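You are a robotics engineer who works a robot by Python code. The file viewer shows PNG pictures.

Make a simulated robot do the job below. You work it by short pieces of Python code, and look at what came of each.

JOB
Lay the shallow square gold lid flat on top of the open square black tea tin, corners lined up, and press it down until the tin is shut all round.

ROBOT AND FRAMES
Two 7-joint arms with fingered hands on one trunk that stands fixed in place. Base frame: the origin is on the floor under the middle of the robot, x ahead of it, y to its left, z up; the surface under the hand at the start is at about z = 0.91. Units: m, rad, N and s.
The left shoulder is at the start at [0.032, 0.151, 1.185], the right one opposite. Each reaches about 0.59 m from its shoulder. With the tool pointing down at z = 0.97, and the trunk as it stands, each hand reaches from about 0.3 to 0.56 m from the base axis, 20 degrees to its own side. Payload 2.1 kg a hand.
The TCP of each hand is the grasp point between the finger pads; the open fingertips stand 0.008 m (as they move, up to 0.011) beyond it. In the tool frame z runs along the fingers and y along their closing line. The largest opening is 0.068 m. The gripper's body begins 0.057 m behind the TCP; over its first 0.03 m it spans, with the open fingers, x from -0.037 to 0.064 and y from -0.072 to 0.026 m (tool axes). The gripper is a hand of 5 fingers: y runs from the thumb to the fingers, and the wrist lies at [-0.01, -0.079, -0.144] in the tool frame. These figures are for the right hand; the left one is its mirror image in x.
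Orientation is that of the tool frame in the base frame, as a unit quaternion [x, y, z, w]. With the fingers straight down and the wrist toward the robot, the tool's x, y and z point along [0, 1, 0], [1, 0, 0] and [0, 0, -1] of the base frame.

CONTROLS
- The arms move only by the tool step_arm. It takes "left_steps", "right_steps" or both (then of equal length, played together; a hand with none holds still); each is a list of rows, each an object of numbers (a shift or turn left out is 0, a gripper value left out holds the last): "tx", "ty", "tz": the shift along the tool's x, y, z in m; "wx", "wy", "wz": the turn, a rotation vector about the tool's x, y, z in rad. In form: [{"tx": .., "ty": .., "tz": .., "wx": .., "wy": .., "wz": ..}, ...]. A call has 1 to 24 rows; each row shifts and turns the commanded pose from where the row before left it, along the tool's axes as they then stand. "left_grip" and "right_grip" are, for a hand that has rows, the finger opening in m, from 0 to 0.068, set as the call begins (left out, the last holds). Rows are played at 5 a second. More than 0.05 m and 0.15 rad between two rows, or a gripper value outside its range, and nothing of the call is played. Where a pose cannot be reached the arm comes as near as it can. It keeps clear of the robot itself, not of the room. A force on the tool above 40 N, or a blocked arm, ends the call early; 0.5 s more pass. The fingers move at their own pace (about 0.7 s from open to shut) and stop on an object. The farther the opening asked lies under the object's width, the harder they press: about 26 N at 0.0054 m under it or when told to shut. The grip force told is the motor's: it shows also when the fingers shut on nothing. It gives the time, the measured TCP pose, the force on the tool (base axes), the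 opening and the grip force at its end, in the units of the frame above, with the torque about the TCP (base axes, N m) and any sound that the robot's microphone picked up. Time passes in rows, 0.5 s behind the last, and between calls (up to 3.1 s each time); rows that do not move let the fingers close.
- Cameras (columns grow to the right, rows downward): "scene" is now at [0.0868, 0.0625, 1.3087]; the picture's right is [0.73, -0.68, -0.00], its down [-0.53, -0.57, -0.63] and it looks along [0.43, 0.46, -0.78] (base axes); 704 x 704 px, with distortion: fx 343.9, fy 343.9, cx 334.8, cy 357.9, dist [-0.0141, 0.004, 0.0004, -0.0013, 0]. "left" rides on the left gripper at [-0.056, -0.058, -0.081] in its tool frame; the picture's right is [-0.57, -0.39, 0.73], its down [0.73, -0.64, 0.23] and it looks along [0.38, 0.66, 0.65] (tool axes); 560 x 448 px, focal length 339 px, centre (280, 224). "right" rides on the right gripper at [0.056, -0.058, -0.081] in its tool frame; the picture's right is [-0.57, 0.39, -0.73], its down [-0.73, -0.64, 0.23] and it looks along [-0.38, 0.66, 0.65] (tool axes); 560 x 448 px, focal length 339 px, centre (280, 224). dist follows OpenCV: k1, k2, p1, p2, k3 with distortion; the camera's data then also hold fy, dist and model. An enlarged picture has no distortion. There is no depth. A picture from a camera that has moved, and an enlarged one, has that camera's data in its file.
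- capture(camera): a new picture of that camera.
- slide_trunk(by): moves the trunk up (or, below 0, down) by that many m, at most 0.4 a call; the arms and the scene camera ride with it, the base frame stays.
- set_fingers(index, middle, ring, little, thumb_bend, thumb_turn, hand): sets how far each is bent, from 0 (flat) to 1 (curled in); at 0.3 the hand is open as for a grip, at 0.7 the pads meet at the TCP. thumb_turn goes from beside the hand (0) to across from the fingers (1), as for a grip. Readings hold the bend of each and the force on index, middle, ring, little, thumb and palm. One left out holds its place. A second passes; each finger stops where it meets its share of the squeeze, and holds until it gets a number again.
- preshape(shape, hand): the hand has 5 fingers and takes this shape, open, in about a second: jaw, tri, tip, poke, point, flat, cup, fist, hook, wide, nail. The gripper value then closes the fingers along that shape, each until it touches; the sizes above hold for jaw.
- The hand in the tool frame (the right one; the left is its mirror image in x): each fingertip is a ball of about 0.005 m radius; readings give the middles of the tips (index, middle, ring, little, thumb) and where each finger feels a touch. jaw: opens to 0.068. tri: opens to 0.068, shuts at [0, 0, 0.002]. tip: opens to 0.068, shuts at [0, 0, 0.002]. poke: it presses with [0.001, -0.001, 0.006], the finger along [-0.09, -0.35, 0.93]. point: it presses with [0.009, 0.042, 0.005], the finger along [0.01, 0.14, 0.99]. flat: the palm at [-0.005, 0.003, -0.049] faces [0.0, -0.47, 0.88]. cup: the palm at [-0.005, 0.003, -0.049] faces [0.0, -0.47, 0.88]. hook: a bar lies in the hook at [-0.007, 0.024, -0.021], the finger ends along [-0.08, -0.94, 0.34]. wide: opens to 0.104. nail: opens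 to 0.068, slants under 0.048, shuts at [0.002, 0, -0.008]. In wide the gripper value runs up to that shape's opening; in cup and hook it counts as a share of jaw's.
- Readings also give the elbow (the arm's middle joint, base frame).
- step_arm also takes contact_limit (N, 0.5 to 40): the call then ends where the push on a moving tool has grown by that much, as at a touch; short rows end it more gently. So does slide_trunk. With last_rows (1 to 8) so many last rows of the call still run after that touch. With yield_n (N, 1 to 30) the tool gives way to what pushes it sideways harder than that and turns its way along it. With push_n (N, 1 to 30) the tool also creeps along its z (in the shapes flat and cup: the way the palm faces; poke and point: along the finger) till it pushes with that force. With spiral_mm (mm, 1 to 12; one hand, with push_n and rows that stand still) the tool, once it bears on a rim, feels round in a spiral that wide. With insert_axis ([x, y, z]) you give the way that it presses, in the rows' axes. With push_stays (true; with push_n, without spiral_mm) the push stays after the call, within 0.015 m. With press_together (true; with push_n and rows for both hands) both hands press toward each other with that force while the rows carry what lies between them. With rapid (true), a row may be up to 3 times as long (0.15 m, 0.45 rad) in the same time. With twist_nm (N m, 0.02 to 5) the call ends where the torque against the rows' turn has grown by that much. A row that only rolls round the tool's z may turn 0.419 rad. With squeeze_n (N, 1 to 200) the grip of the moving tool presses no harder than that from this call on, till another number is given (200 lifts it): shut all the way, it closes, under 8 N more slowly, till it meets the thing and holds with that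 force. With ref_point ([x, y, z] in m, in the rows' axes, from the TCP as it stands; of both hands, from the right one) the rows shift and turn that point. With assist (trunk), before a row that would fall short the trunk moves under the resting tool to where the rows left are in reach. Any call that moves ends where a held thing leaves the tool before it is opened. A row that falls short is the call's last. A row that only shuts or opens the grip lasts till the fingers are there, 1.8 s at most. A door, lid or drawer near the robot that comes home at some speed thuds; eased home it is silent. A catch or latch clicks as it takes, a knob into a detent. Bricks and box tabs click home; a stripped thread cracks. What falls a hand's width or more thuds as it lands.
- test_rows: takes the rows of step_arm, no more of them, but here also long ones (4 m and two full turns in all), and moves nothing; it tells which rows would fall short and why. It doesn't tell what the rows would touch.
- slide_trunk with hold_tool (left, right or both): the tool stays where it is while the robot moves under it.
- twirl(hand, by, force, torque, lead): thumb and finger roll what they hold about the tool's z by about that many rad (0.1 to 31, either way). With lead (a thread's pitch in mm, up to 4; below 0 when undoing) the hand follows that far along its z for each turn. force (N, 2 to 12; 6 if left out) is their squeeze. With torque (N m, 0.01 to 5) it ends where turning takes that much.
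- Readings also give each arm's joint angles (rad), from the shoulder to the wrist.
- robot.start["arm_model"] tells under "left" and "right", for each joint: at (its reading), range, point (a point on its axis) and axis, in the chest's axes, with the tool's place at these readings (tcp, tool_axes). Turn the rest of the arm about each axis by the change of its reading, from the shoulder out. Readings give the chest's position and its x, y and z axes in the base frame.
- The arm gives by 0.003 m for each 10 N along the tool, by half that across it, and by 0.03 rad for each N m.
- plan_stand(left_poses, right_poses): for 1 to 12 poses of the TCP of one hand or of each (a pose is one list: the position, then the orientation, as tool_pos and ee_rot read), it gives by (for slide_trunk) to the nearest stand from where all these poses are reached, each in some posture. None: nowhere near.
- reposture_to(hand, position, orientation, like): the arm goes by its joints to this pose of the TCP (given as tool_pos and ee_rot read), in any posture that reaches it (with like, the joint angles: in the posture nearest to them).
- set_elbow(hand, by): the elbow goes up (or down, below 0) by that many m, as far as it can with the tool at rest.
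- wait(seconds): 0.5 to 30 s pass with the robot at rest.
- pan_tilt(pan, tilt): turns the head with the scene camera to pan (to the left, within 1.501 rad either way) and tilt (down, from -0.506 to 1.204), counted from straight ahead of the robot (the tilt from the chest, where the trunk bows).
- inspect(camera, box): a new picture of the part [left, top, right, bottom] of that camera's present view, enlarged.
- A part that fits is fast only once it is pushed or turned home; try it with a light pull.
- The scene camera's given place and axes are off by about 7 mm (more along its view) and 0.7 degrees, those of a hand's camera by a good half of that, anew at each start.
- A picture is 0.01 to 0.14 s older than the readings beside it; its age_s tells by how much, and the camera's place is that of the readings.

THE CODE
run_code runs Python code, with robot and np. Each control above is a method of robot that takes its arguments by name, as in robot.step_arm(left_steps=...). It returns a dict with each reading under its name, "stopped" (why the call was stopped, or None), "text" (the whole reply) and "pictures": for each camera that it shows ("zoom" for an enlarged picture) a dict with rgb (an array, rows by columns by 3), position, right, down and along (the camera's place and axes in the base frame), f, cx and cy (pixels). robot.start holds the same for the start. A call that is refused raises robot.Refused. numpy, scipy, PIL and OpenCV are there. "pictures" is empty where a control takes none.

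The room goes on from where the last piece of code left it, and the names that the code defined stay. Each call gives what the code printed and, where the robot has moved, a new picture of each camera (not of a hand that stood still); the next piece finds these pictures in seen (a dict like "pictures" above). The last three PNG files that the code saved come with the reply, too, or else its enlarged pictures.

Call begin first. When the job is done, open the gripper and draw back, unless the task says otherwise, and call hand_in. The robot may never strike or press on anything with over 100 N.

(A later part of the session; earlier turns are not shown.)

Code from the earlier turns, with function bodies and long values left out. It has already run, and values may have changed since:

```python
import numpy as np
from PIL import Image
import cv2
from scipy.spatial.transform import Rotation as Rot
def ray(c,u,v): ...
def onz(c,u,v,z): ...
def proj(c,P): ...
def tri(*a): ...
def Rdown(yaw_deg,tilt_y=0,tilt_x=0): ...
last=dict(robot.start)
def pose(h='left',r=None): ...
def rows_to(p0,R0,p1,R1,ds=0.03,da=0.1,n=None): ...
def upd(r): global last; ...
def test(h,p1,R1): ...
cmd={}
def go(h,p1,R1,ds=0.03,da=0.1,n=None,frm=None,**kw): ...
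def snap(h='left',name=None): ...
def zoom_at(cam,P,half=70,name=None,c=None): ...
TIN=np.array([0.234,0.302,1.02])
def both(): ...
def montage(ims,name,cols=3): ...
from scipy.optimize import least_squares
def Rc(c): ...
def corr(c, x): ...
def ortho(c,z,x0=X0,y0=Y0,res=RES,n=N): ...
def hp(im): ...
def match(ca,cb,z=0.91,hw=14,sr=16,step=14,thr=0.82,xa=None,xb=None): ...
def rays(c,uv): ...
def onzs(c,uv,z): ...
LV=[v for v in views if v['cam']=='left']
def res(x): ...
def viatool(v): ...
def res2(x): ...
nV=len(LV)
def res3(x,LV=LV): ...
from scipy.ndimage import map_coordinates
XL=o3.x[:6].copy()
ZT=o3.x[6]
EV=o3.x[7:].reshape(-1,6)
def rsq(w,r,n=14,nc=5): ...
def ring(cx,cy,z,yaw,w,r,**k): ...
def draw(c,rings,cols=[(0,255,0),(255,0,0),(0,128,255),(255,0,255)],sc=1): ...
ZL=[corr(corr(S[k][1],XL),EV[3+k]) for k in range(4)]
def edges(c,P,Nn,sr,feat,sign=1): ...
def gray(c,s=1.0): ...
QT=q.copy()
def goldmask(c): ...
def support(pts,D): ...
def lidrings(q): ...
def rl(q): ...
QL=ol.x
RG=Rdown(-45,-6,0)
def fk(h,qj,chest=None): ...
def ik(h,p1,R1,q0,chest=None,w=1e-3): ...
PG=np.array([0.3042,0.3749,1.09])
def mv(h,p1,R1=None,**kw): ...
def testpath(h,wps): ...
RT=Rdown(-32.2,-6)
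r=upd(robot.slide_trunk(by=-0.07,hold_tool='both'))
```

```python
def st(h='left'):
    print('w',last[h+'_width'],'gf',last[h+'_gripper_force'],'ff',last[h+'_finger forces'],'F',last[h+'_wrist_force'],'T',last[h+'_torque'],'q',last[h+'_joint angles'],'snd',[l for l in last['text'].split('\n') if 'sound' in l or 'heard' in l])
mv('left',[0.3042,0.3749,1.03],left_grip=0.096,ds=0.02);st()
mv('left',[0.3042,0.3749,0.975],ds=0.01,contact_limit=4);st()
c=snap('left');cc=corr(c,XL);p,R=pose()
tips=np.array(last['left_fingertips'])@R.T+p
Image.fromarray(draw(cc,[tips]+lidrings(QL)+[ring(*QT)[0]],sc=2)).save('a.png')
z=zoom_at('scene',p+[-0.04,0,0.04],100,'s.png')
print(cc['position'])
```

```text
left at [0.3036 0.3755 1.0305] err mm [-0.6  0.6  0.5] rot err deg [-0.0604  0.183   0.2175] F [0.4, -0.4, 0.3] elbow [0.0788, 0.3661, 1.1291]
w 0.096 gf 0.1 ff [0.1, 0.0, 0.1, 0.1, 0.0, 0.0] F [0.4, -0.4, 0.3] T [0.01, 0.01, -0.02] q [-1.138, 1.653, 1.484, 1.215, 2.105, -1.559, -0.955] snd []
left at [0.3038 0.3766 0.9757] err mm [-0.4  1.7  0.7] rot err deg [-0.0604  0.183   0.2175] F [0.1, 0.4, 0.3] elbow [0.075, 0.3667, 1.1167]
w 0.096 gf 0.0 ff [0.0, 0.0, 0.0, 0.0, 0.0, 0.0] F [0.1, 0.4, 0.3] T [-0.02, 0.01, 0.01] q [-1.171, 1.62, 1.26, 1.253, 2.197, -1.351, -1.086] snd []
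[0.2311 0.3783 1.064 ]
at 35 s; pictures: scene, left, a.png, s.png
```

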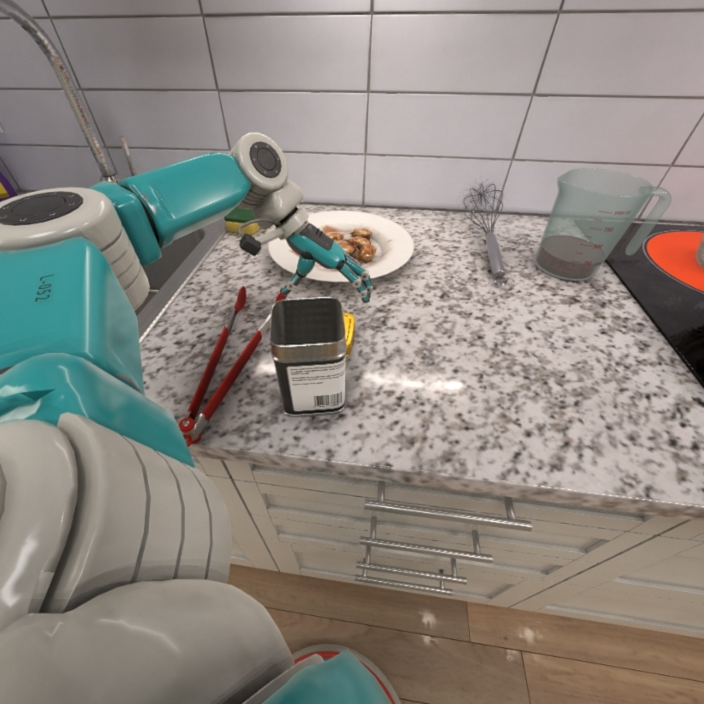

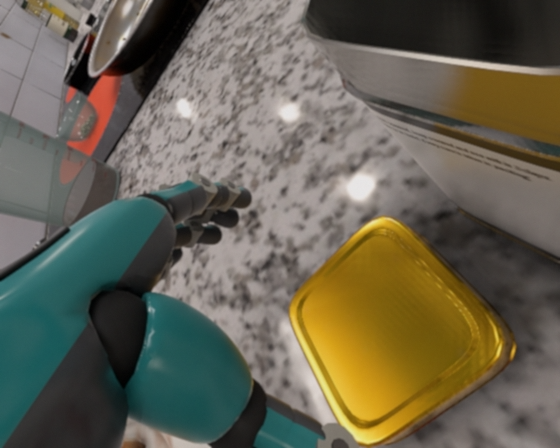

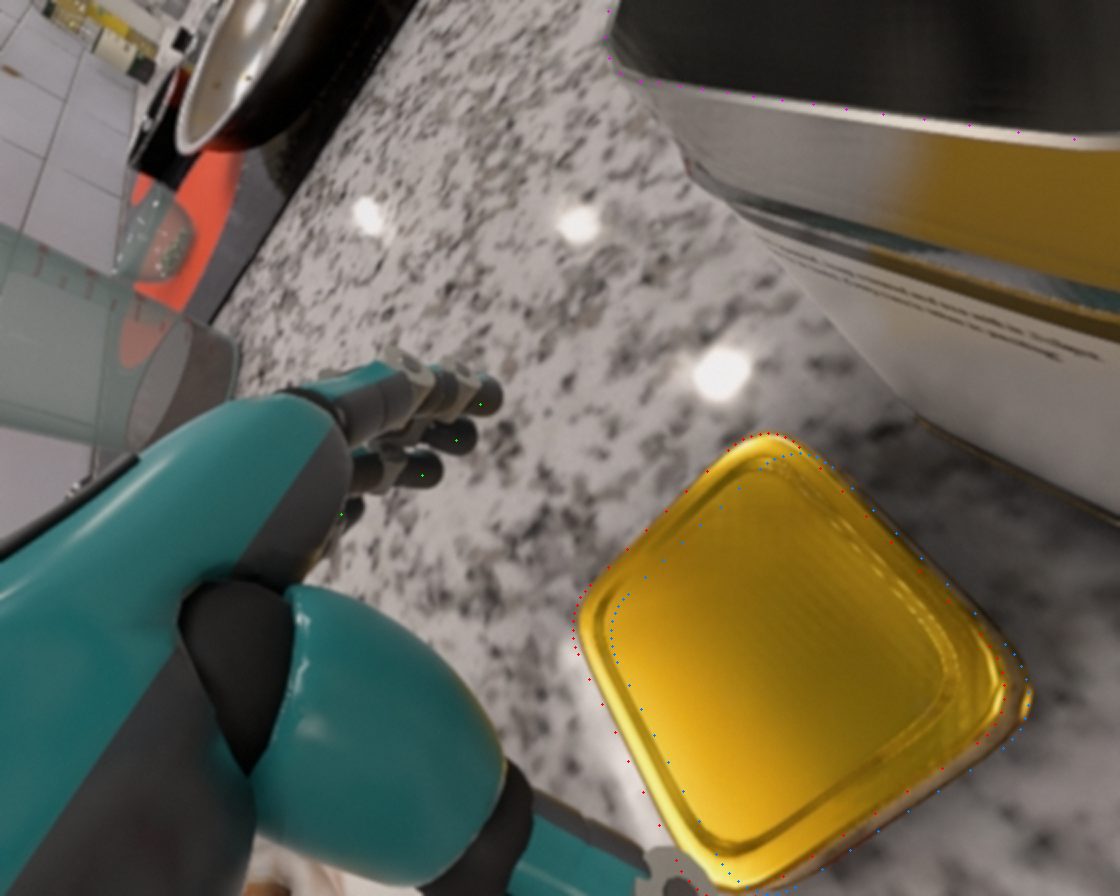

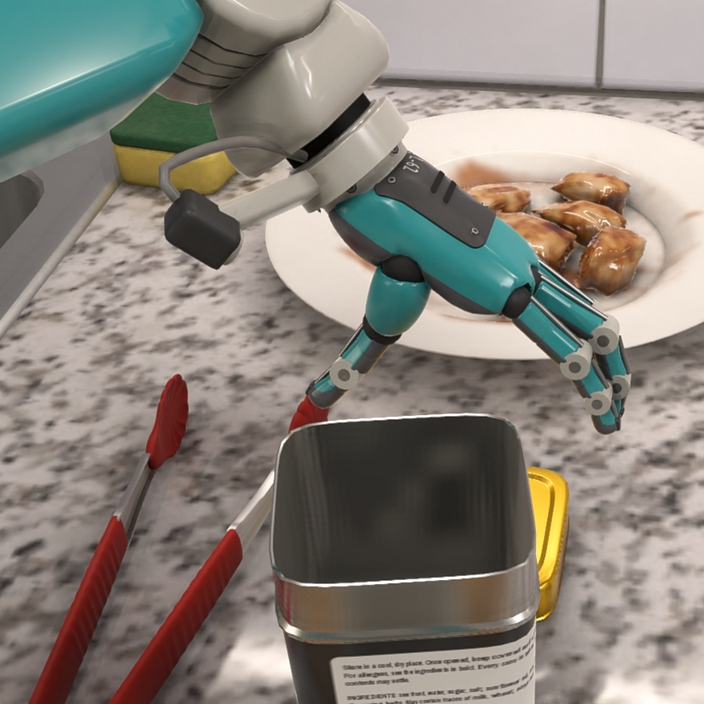

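```python
v=corr(LV[3],XL)
tg=onzs(v,[[400,415],[440,397],[480,376],[520,356],[555,338]],0.918);print(tg, np.linalg.norm(tg[:,:2]-tips[4,:2],axis=1))
mv('left',[0.3042,0.3749,0.94],ds=0.005,contact_limit=2.5);st()
if not last['stopped']:
    mv('left',[0.3042,0.3749,0.921],ds=0.003,contact_limit=2.5);st()
c=snap('left');cc=corr(c,XL);p,R=pose()
tips=np.array(last['left_fingertips'])@R.T+p;print(tips)
Image.fromarray(draw(cc,[tips]+lidrings(QL)+[ring(*QT)[0]],sc=2)).save('a.png')
z=zoom_at('scene',p+[-0.04,0,0.04],100,'s.png')
```

```text
[[0.3066 0.481  0.918 ]
 [0.2741 0.4577 0.918 ]
 [0.2457 0.4353 0.918 ]
 [0.2205 0.416  0.918 ]
 [0.2007 0.4006 0.918 ]] [0.0774 0.0437 0.0297 0.0465 0.0677]
left at [0.3053 0.3755 0.9385] err mm [ 1.1  0.6 -1.5] rot err deg [0.0836 0.1189 0.1086] F [-0.8, -0.6, 0.4] elbow [0.0794, 0.3683, 1.1155]
w 0.096 gf 0.0 ff [0.0, 0.0, 0.0, 0.0, 0.0, 0.1] F [-0.8, -0.6, 0.4] T [0.0, -0.01, -0.02] q [-1.114, 1.642, 1.011, 1.236, 2.304, -1.213, -1.201] snd []
left at [0.3054 0.3755 0.9203] err mm [ 1.2  0.6 -0.7] rot err deg [-0.0166  0.0773  0.2198] F [0.5, 1.1, 0.8] elbow [0.0834, 0.3676, 1.1152]
w 0.096 gf 0.0 ff [0.0, 0.1, 0.0, 0.0, 0.0, 0.1] F [0.5, 1.1, 0.8] T [-0.03, 0.01, -0.02] q [-1.093, 1.674, 0.871, 1.211, 2.393, -1.138, -1.281] snd []
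[[0.3397 0.3367 0.9279]
 [0.3481 0.3433 0.9257]
 [0.3559 0.3511 0.9268]
 [0.3626 0.3631 0.9391]
 [0.2685 0.4134 0.9276]]
at 40 s; pictures: scene, left, a.png, s.png
```

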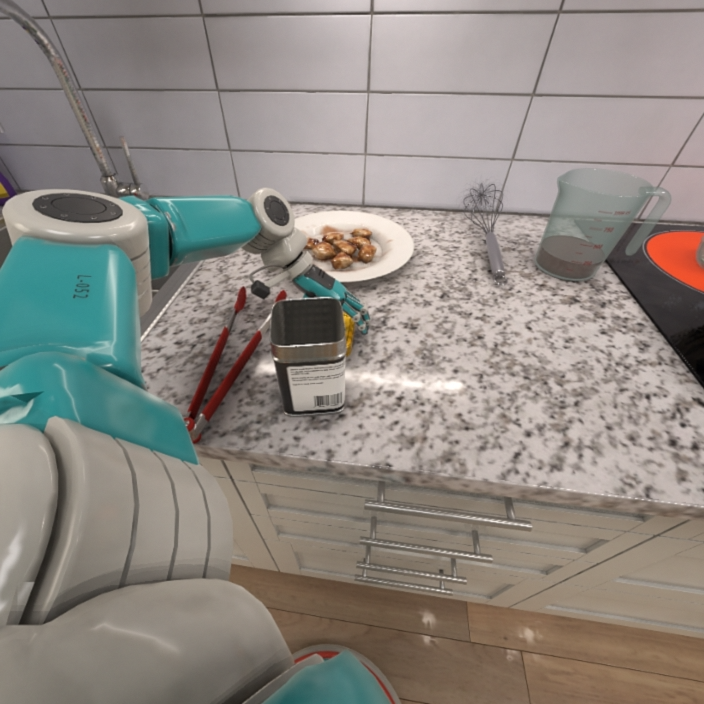

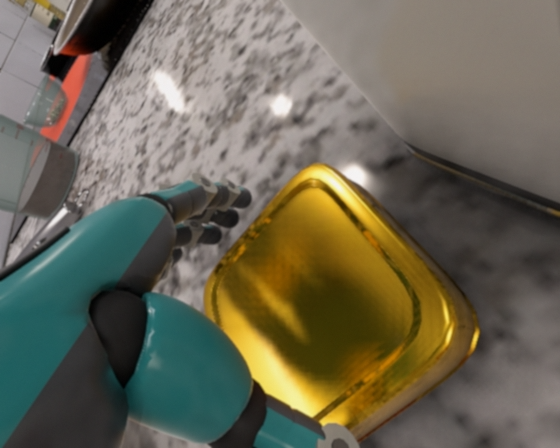

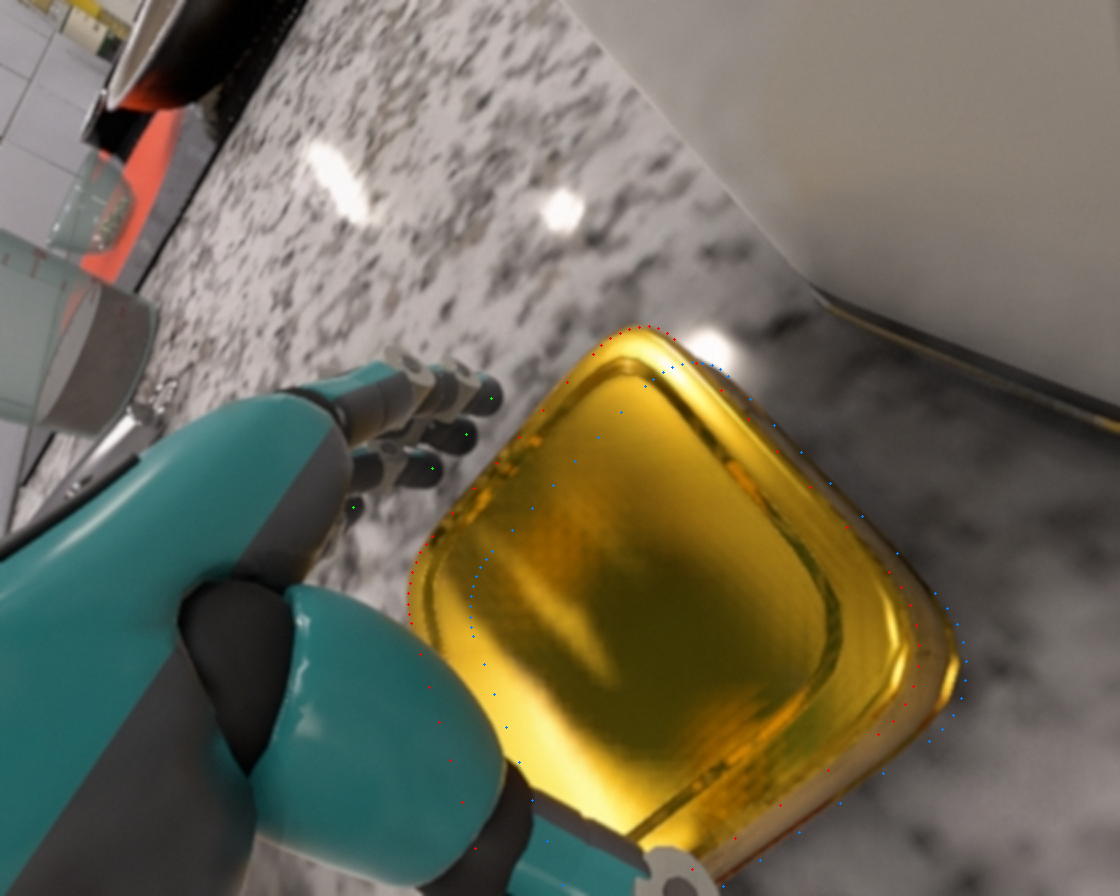

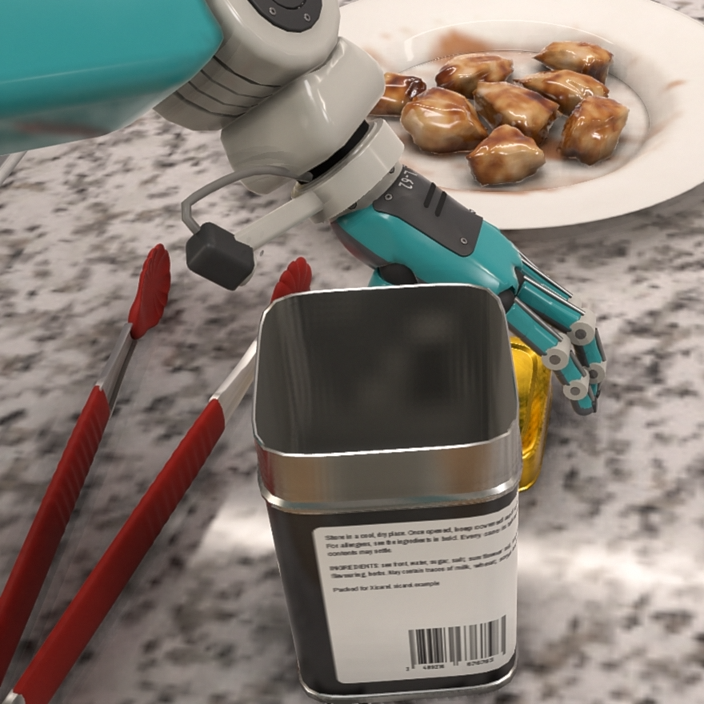

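```python
mv('left',[0.3036,0.3745,0.919],ds=0.002,contact_limit=2.5);st()
r=upd(robot.step_arm(left_steps=[{}]*3,left_grip=0.084,squeeze_n=12));st();print(np.array(r['left_fingertips']))
r=upd(robot.step_arm(left_steps=[{}]*6,left_grip=0.06,squeeze_n=12));st();print(np.array(r['left_fingertips']))
print(r['text'])
c=snap('left');cc=corr(c,XL);p,R=pose()
tips=np.array(last['left_fingertips'])@R.T+p;print(tips)
Image.fromarray(draw(cc,[tips]+lidrings(QL)+[ring(*QT)[0]],sc=2)).save('a.png')
```

```text
left at [0.3048 0.3757 0.9192] err mm [1.2 1.2 0.2] rot err deg [-0.066   0.1808  0.1119] F [0.4, 0.0, -0.1] elbow [0.0818, 0.363, 1.1142]
w 0.096 gf 0.1 ff [0.0, 0.0, 0.1, 0.1, 0.1, 0.0] F [0.4, 0.0, -0.1] T [-0.02, -0.03, 0.0] q [-1.094, 1.67, 0.869, 1.218, 2.393, -1.131, -1.281] snd []
w 0.0842 gf 0.1 ff [0.1, 0.1, 0.1, 0.0, 0.1, 0.0] F [0.7, -0.5, -0.4] T [-0.01, 0.02, -0.01] q [-1.094, 1.67, 0.869, 1.218, 2.393, -1.131, -1.281] snd []
[[-0.004   0.0463 -0.0024]
 [ 0.0073  0.0463 -0.0024]
 [ 0.0175  0.047  -0.0042]
 [ 0.0286  0.0443 -0.0179]
 [ 0.0002 -0.0468 -0.0025]]
w 0.0764 gf 11.8 ff [7.6, 4.1, 2.2, 3.6, 16.4, 0.0] F [0.6, -0.1, 3.2] T [0.09, 0.0, 0.01] q [-1.093, 1.672, 0.871, 1.215, 2.391, -1.134, -1.279] snd []
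[[-0.0034  0.0443 -0.0004]
 [ 0.0078  0.0432  0.    ]
 [ 0.0179  0.0427 -0.0012]
 [ 0.0275  0.0372 -0.0115]
 [-0.001  -0.0441 -0.0009]]
clock: 43.7
left_tool_pos: [0.3056, 0.3755, 0.9196]
left_ee_rot: [0.922, 0.383, -0.049, 0.018]
left_wrist_force: [0.6, -0.1, 3.2]
left_mean force: [0.05, -0.06, 2.12]
left_torque: [0.09, 0.0, 0.01]
left_width: 0.0764
left_gripper_force: 11.8
left_shape: wide
left_bend: [0.26, 0.26, 0.26, 0.3, 0.38, 0.97]
left_finger forces: [7.6, 4.1, 2.2, 3.6, 16.4, 0.0]
left_fingertips: [[-0.0034, 0.0443, -0.0004], [0.0078, 0.0432, 0.0], [0.0179, 0.0427, -0.0012], [0.0275, 0.0372, -0.0115], [-0.001, -0.0441, -0.0009]]
left_touch: [[-0.004, 0.0414, -0.0051], [0.0076, 0.041, 0.0], [0.017, 0.0386, -0.0037], [0.0278, 0.0354, -0.0102], [-0.0009, -0.0415, -0.0048]]
left_joint angles: [-1.093, 1.672, 0.871, 1.215, 2.391, -1.134, -1.279]
left_elbow: [0.0849, 0.3656, 1.1133]
right_tool_pos: [0.4329, 0.0164, 1.2053]
right_ee_rot: [0.706, 0.708, -0.001, 0.001]
right_wrist_force: [0.1, -0.6, 0.3]
right_mean force: [-0.41, 0.05, 0.22]
right_torque: [-0.01, -0.01, 0.01]
right_width: 0.0679
right_gripper_force: 0.0
right_shape: jaw
right_bend: [0.3, 0.3, 0.3, 0.3, 0.3, 0.97]
right_finger forces: [0.0, 0.0, 0.0, 0.1, 0.0, 0.1]
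right_fingertips: [[0.0034, 0.0373, 0.0009], [-0.0066, 0.0386, 0.0031], [-0.0174, 0.0394, 0.0004], [-0.0274, 0.0372, -0.0123], [-0.0002, -0.0388, 0.0006]]
right_joint angles: [2.231, -0.143, -1.295, 0.508, -1.854, 1.649, -2.512]
right_elbow: [0.2119, -0.0977, 1.2367]
left joints allow a turn about the tool's z of: [0.349, -3.491]
trunk travel left (down, up): [-0.354, 0.549]
chest position: [0.0228, 0.0024, 1.1155]
chest axes: [[0.9963, -0.0003, -0.0854], [0.0001, 1.0, -0.0021], [0.0854, 0.0021, 0.9963]]
head pan, tilt: [0.918, 0.801]
[[0.3346 0.3419 0.9202]
 [0.3417 0.3505 0.9186]
 [0.3485 0.3581 0.9187]
 [0.3521 0.3694 0.928 ]
 [0.2737 0.406  0.9208]]
at 44 s; pictures: scene, left, a.png
```

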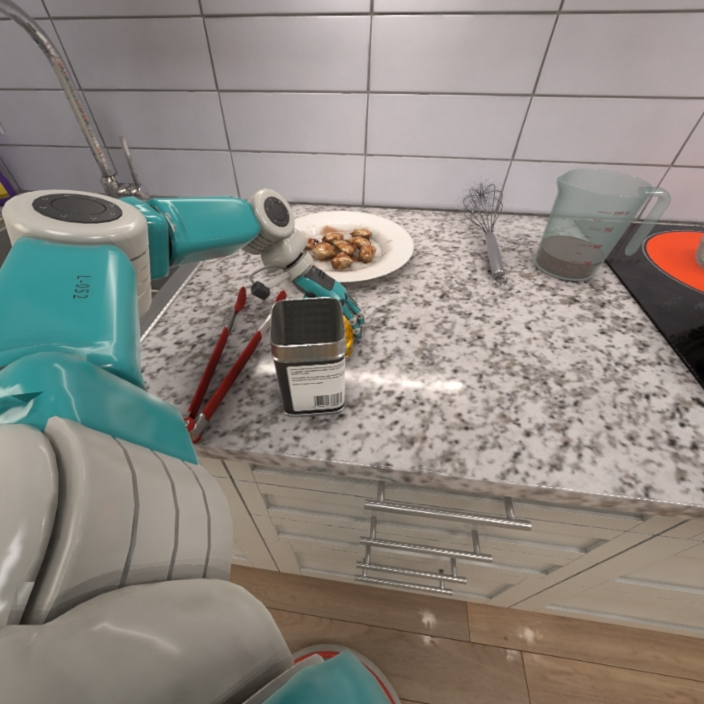

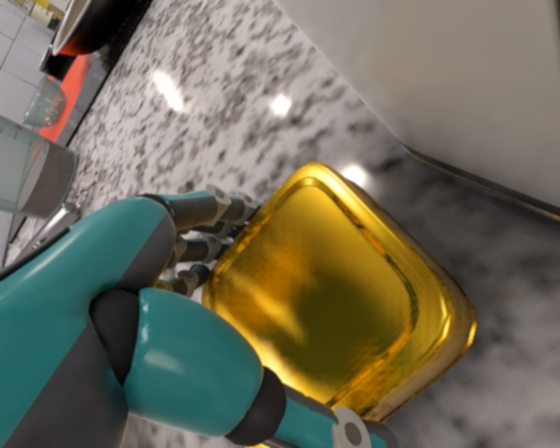

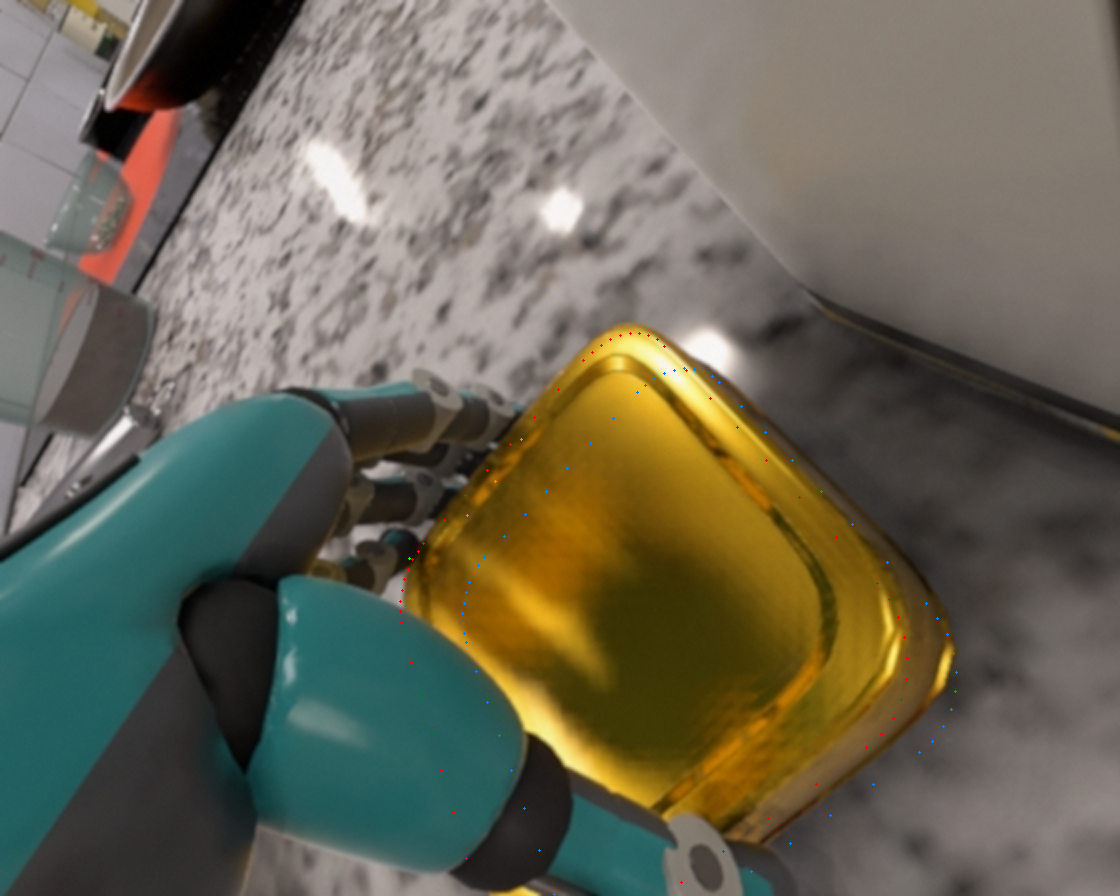

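```python
cref=c
mv('left',[0.3036,0.3745,0.931],ds=0.003);st();print(last['left_touch'])
c=snap('left')
montage([cref,c],'m.png',2)
```

```text
left at [0.3039 0.3752 0.9307] err mm [ 0.3  0.7 -0.3] rot err deg [-0.0222  0.0751  0.1142] F [-0.1, 0.2, -0.1] elbow [0.0778, 0.3671, 1.1144]
w 0.0754 gf 11.7 ff [7.6, 4.2, 2.6, 1.9, 15.9, 0.0] F [-0.1, 0.2, -0.1] T [0.0, -0.01, 0.04] q [-0.981, 1.656, 0.812, 1.232, 2.358, -1.169, -1.243] snd []
[[-0.0044, 0.041, -0.0051], [0.0069, 0.0412, 0.0001], [0.0171, 0.0403, -0.0029], [0.0278, 0.0365, -0.0098], [0.0015, -0.0415, -0.0037]]
at 45 s; pictures: scene, left, m.png
```

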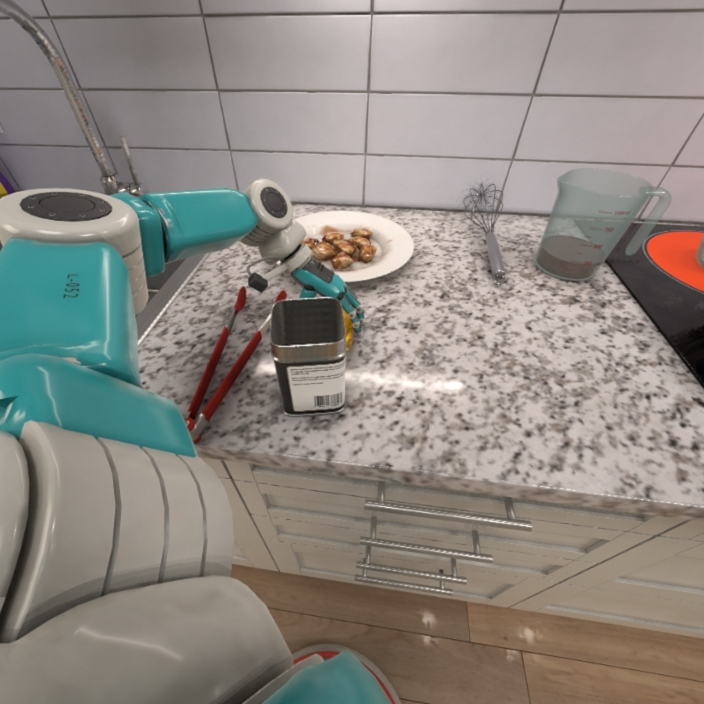

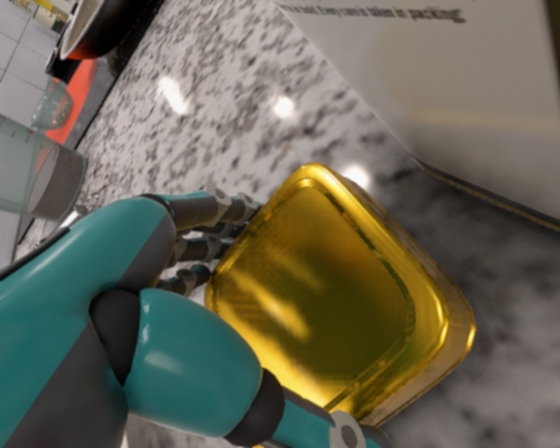

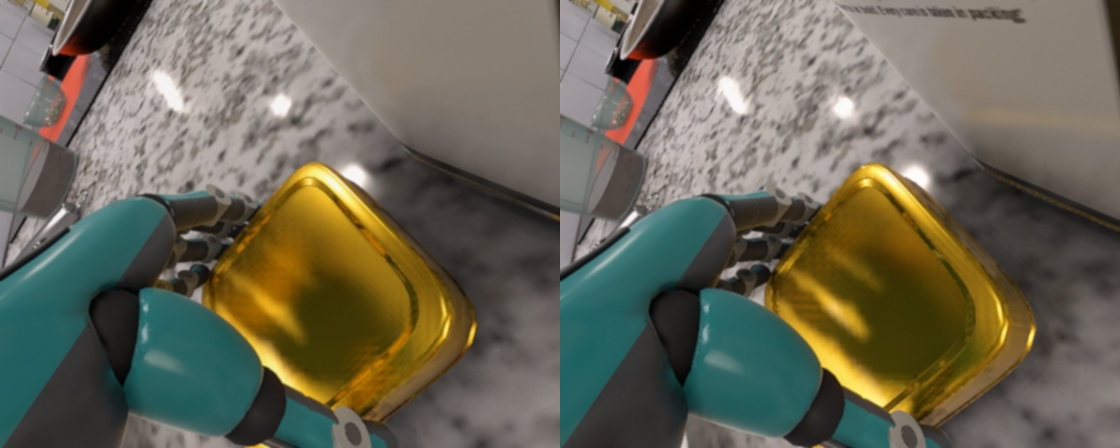

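```python
mv('left',[0.3036,0.3745,1.07],ds=0.012);st();print(last['left_touch'])
c=snap('left','a.png');p,R=pose()
zs=zoom_at('scene',p,60,'s.png')
```

```text
left at [0.304  0.3748 1.0711] err mm [0.4 0.3 1.1] rot err deg [-0.0222  0.0751  0.1142] F [0.1, -0.4, 0.2] elbow [0.0863, 0.3621, 1.151]
w 0.0747 gf 11.6 ff [7.6, 4.2, 2.3, 1.2, 14.3, 0.0] F [0.1, -0.4, 0.2] T [0.02, 0.01, -0.01] q [-0.599, 1.759, 0.969, 1.112, 2.192, -1.627, -0.949] snd []
[[-0.0035, 0.0406, -0.0045], [0.0073, 0.0412, 0.0015], [0.0174, 0.0401, -0.0024], [0.0274, 0.0348, -0.0083], [-0.0005, -0.0403, -0.003]]
at 48 s; pictures: scene, left, a.png, s.png
```

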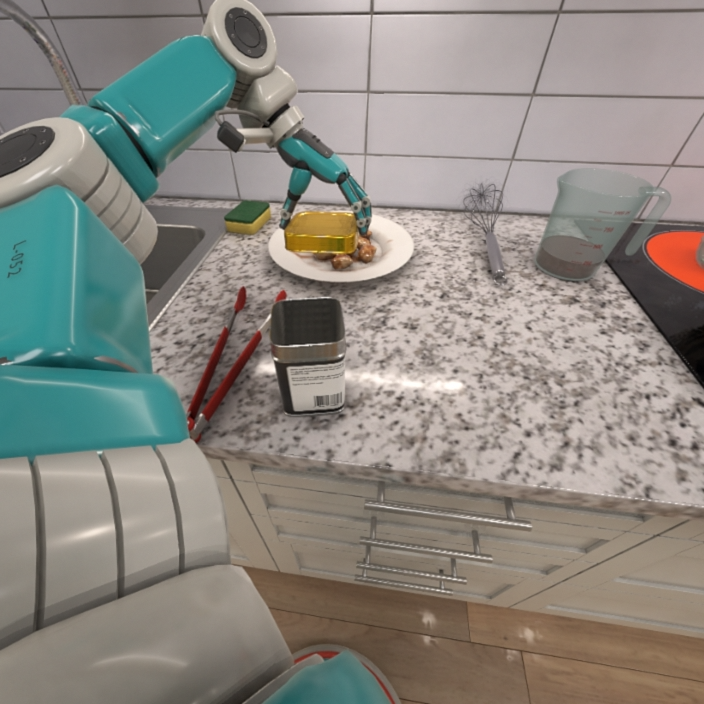

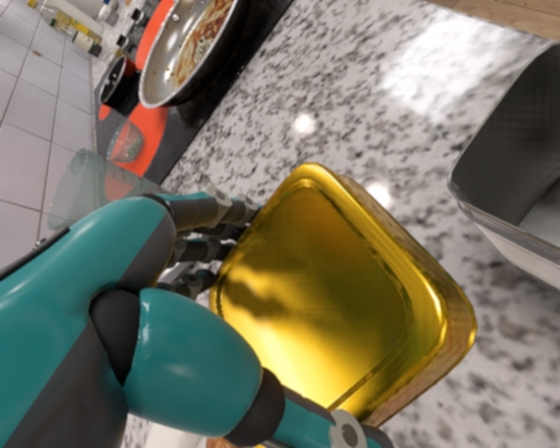

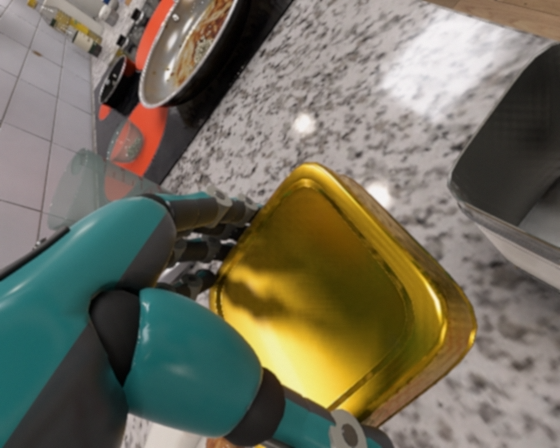

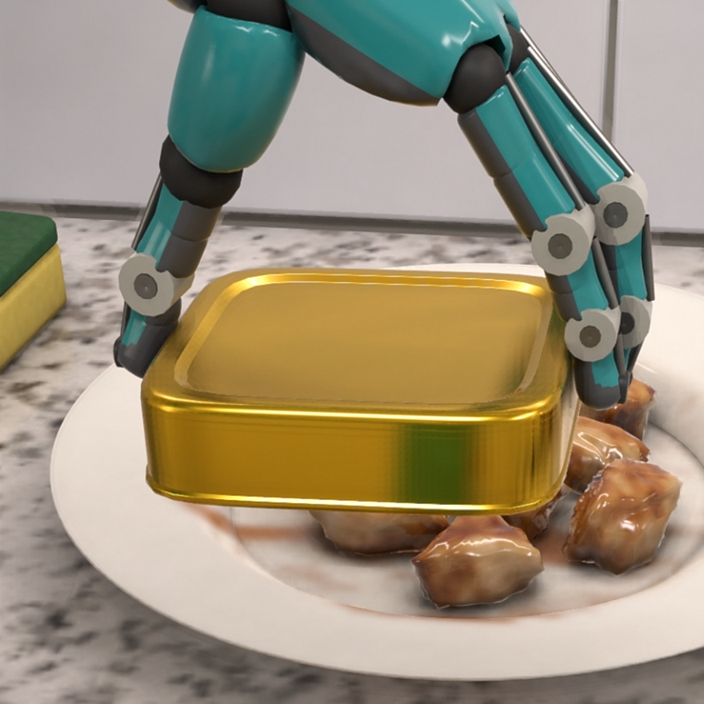

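```python
LC=[corr(corr(LV[i],XL),EV[i]) for i in range(nV)]
def calib_scene(cs,zt=None,x0=np.zeros(6),qt=None):
    Pw=[];uv=[]
    for i in (0,1,3,5):
        m=match(LC[i],cs,z=ZT,sr=16,thr=0.75,xb=x0)
        if len(m): Pw.append(onzs(LC[i],m[:,:2],ZT));uv.append(m[:,2:])
    Pw=np.vstack(Pw);uv=np.vstack(uv)
    f0=lambda x:(proj(corr(cs,x),Pw)-uv).ravel()
    x=least_squares(lambda x:np.r_[f0(x),x[:3]/0.01,x[3:]/0.02],x0,loss='cauchy',f_scale=0.4,x_scale=0.001).x
    print('n',len(Pw),'table only',x[:3]*1000,np.degrees(x[3:]),np.median(abs(f0(x))))
    if zt is not None:
        P,Nn=ring(*QT)
        for sr in (10,5):
            e,nn,ok,g=edges(corr(zt,x),P,Nn,sr,gray(zt));ok&=g>0.04
            f1=lambda x:((proj(corr(zt,x),P)-e)*nn).sum(1)[ok]
            print('rim res',np.median(abs(f1(x))))
            x=least_squares(lambda x:np.r_[f0(x),f1(x)*0.5,x[:3]/0.01,x[3:]/0.02],x,loss='cauchy',f_scale=0.4,x_scale=0.001).x
        print('with rim',x[:3]*1000,np.degrees(x[3:]),np.median(abs(f0(x))),np.median(abs(f1(x))))
    return x
cs=snap('scene'); zt=zoom_at('scene',TIN+[0,0,-0.04],70,c=cs)
XS=calib_scene(cs,zt)
print(np.array(zs['position'])-cs['position'], np.array(zt['position'])-cs['position'])
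Image.fromarray(draw(corr(zt,XS),[ring(*QT)[0],ring(QT[0],QT[1],QT[2]-0.016,QT[3],0.076,0.016)[0],ring(QT[0],QT[1],ZT+0.001,QT[3],0.076,0.016)[0]])).save('s.png')
```

```text
n 1434 table only [ 3.3225 -3.7701  6.5371] [ 0.2084 -0.699  -0.0542] 0.0445851590991424
rim res 1.3749999999999951
rim res 0.7500000000000021
with rim [ 3.3542 -3.9467  6.4401] [ 0.1927 -0.7066 -0.0419] 0.04566963621257969 0.7060740028546106
[0. 0. 0.] [0. 0. 0.]
at 48 s; pictures: s.png
```

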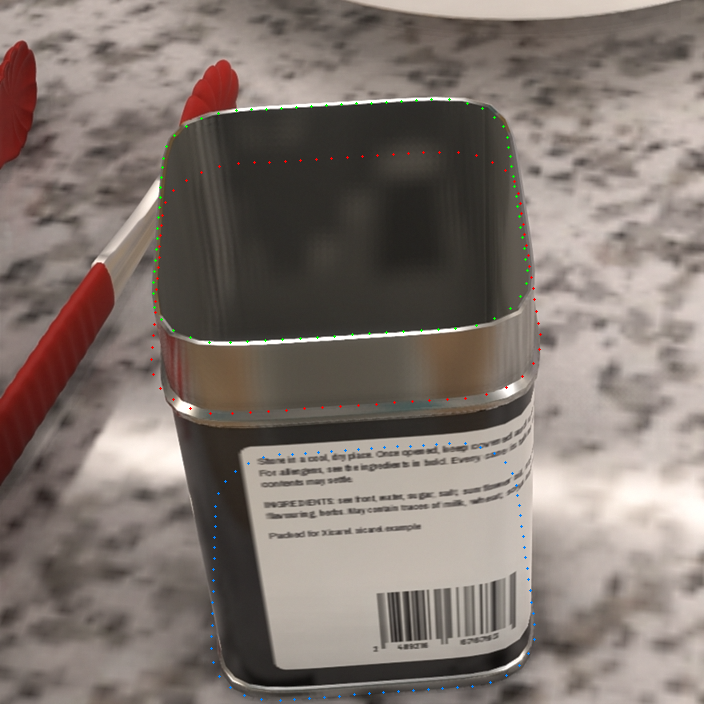

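```python
def goldf(c,s=0.8):
    im=c['rgb'].astype(np.float32)
    f=(im[...,1]-im[...,2])/(im[...,1]+15)
    return cv2.GaussianBlur(np.clip(f,0.05,0.45),(0,0),s)
def lidpts(sh):
    H,w,wb,r=sh
    out=[]
    for z,ww in ((0.0,wb-0.001),(0.0006,wb),(H-0.002,w),(H-0.0006,w-0.0012),(H,w-0.004)):
        p,_=rsq(ww,r+(ww-w)/2,n=2,nc=7);out.append(np.c_[p,np.full(len(p),z)])
    return np.vstack(out)
def lidworld(x,sh):
    R=Rot.from_rotvec([0,0,x[5]]).as_matrix()@Rot.from_rotvec([x[3],x[4],0]).as_matrix()
    return lidpts(sh)@R.T+x[:3],R
from scipy.spatial import ConvexHull
def hullsamples(uv,step=6):
    h=uv[ConvexHull(uv).vertices];pts=[];nn=[];acc=0
    cen=h.mean(0)
    for a,b in zip(h,np.roll(h,-1,0)):
        L=np.linalg.norm(b-a);t=(b-a)/L;n=np.array([t[1],-t[0]]);n*=np.sign(n@(a-cen))
        while acc<L: pts.append(a+t*acc);nn.append(n);acc+=step
        acc-=L
    return np.array(pts),np.array(nn)
def handmask(c):
    im=c['rgb'].astype(np.float32)
    return cv2.GaussianBlur(im,(0,0),1.5)
def sil(c,W,sr,valid=None):
    uv,nn=hullsamples(proj(c,W));F=goldf(c);t=np.arange(-sr,sr+.01,0.25)
    pts=uv[:,None]+nn[:,None]*t[None,:,None]
    pr=map_coordinates(F,[pts[...,1],pts[...,0]],order=1,mode='nearest');g=-np.gradient(pr,axis=1)*4
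    k=g.argmax(1);e=pts[np.arange(len(k)),k];Hh,Ww=F.shape
    ok=(k>0)&(k<len(t)-1)&(g.max(1)>0.035)&(e[:,0]>3)&(e[:,0]<Ww-4)&(e[:,1]>3)&(e[:,1]<Hh-4)
    if valid is not None: ok&=valid(e)
    return e[ok],nn[ok]
def fitlid(cams,x,sh,fitshape=False,valids=None,srs=(14,8,4,3),wts=None):
    valids=valids or [None]*len(cams);wts=wts or [1]*len(cams)
    v=np.r_[x,sh] if fitshape else np.array(x)
    g=lambda v:(v[:6],v[6:] if fitshape else sh)
    for sr in srs:
        E=[sil(c,lidworld(*g(v))[0],sr,va) for c,va in zip(cams,valids)]
        def f(v):
            W=lidworld(*g(v))[0]
            return np.concatenate([w*(support(proj(c,W),n)-(e*n).sum(1)) for c,(e,n),w in zip(cams,E,wts)])
        o=least_squares(f,v,loss='cauchy',f_scale=sr/5,x_scale=0.001);v=o.x
    print('lid bottom centre',v[:3],'tilt deg',np.degrees(v[3:5]),'yaw',np.degrees(v[5]),'shape',g(v)[1],'res',np.median(abs(f(v))),[len(e) for e,n in E])
    return g(v)[0],g(v)[1],E
def drawsil(c,W,E=None):
    im=c['rgb'].copy();uv=proj(c,W);h=uv[ConvexHull(uv).vertices]
    cv2.polylines(im,[np.round(h*16).astype(np.int32)],True,(0,80,255),1,cv2.LINE_AA,4)
    if E is not None:
        for u,v in E[0]: cv2.circle(im,(int(round(u)),int(round(v))),1,(255,0,0),-1)
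    return im
def validL(e): return ~((e[:,0]<385)&(e[:,1]>285))&~((e[:,0]<262)&(e[:,1]<285))
def validS(e): return ~((e[:,0]<200)&(e[:,1]<380))&~((e[:,0]>535)&(e[:,1]<420))
cams=[corr(c,XL),corr(zs,XS)]
x,SH,E=fitlid(cams,np.array([0.3045,0.3745,1.061,0,0.05,np.radians(45)]),np.array([0.0185,0.0745,0.076,0.014]),False,[validL,validS],srs=(24,14,8))
x,SH,E=fitlid(cams,x,SH,True,[validL,validS])
W,RL=lidworld(x,SH)
montage([drawsil(cc,W,e) for cc,e in zip(cams,E)],'m.png',2)
p,R=pose();print('in tool',R.T@(x[:3]-p),np.degrees(Rot.from_matrix(R.T@RL).as_euler('xyz')))
```

```text
lid bottom centre [0.3041 0.373  1.0603] tilt deg [0.7105 5.6512] yaw 49.02480318094595 shape [0.0185 0.0745 0.076  0.014 ] res 0.882553500530662 [74, 150]
lid bottom centre [0.3042 0.3724 1.0595] tilt deg [-0.3258  7.5873] yaw 46.46456981362601 shape [0.0216 0.0652 0.0769 0.0087] res 0.4087080563554366 [68, 130]
in tool [-0.0003  0.0019  0.0117] [179.4945  -1.521   -1.3126]
at 48 s; pictures: m.png
```

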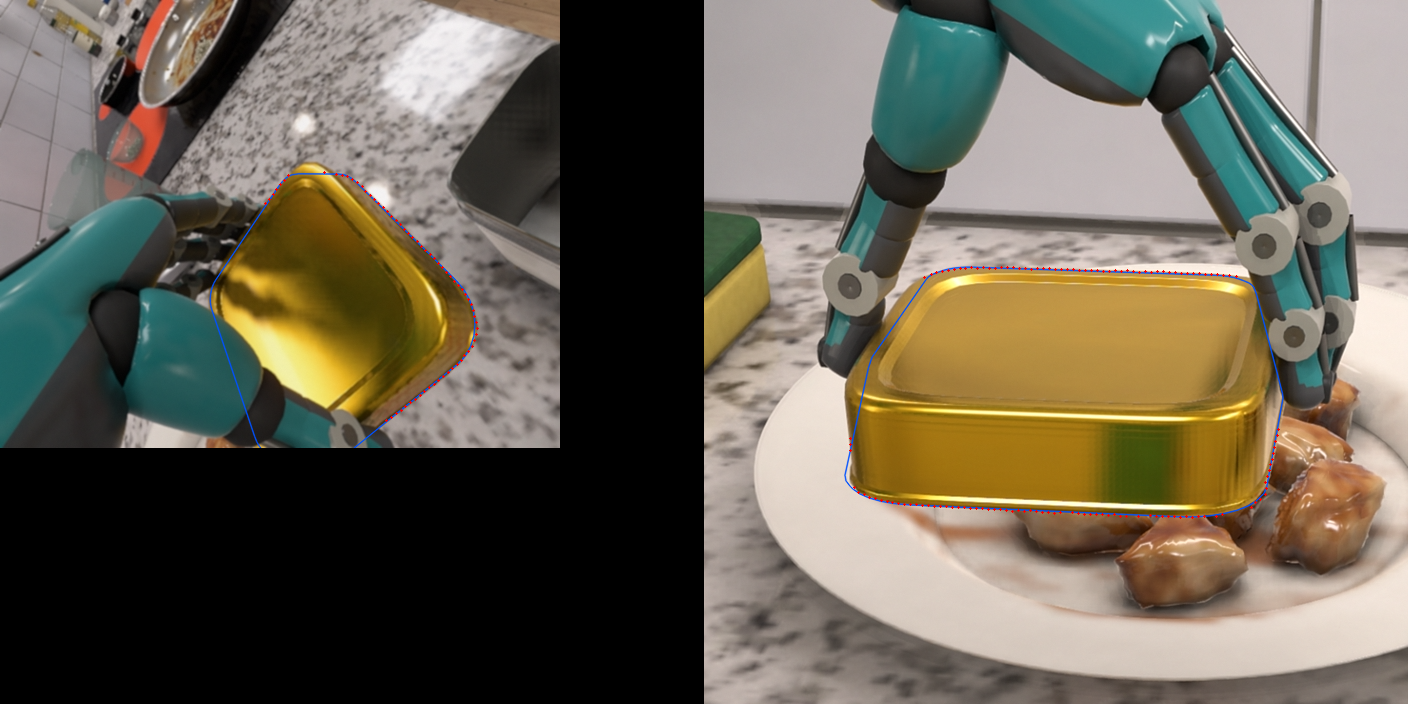

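```python
v=np.r_[0.3042,0.3749,np.radians(45),0.0185,0.0745,0.076,0.014]
gg=lambda v:(np.array([v[0],v[1],ZT,0,0,v[2]]),v[3:])
for sr in (8,4,3):
    E=[sil(c_,lidworld(*gg(v))[0],sr) for c_ in ZL]
    def f(v):
        W=lidworld(*gg(v))[0]
        return np.concatenate([(support(proj(c_,W),n)-(e*n).sum(1)) for c_,(e,n) in zip(ZL,E)])
    v=least_squares(f,v,loss='cauchy',f_scale=sr/5,x_scale=0.001).x;print(v,np.median(abs(f(v))))
SH=v[3:].copy()
montage([drawsil(c_,lidworld(*gg(v))[0]) for c_ in ZL],'a.png',2)
x,_,E=fitlid(cams,np.array([0.3042,0.3730,1.060,0,0.1,np.radians(46)]),SH,False,[validL,validS],srs=(14,8,5,4))
W,RL=lidworld(x,SH)
montage([drawsil(cc,W,e) for cc,e in zip(cams,E)],'m.png',2)
```

```text
[0.3045 0.3749 0.786  0.0175 0.076  0.0774 0.0148] 0.48180525490488435
[0.3045 0.3749 0.7956 0.0171 0.0759 0.0771 0.0143] 0.35502304909098825
[0.3045 0.3749 0.8002 0.017  0.0763 0.0773 0.015 ] 0.41415673368112493
lid bottom centre [0.3043 0.3729 1.0611] tilt deg [-0.0396  4.9876] yaw 47.25943592191078 shape [0.017  0.0763 0.0773 0.015 ] res 0.5926544150209452 [74, 133]
at 48 s; pictures: a.png, m.png
```

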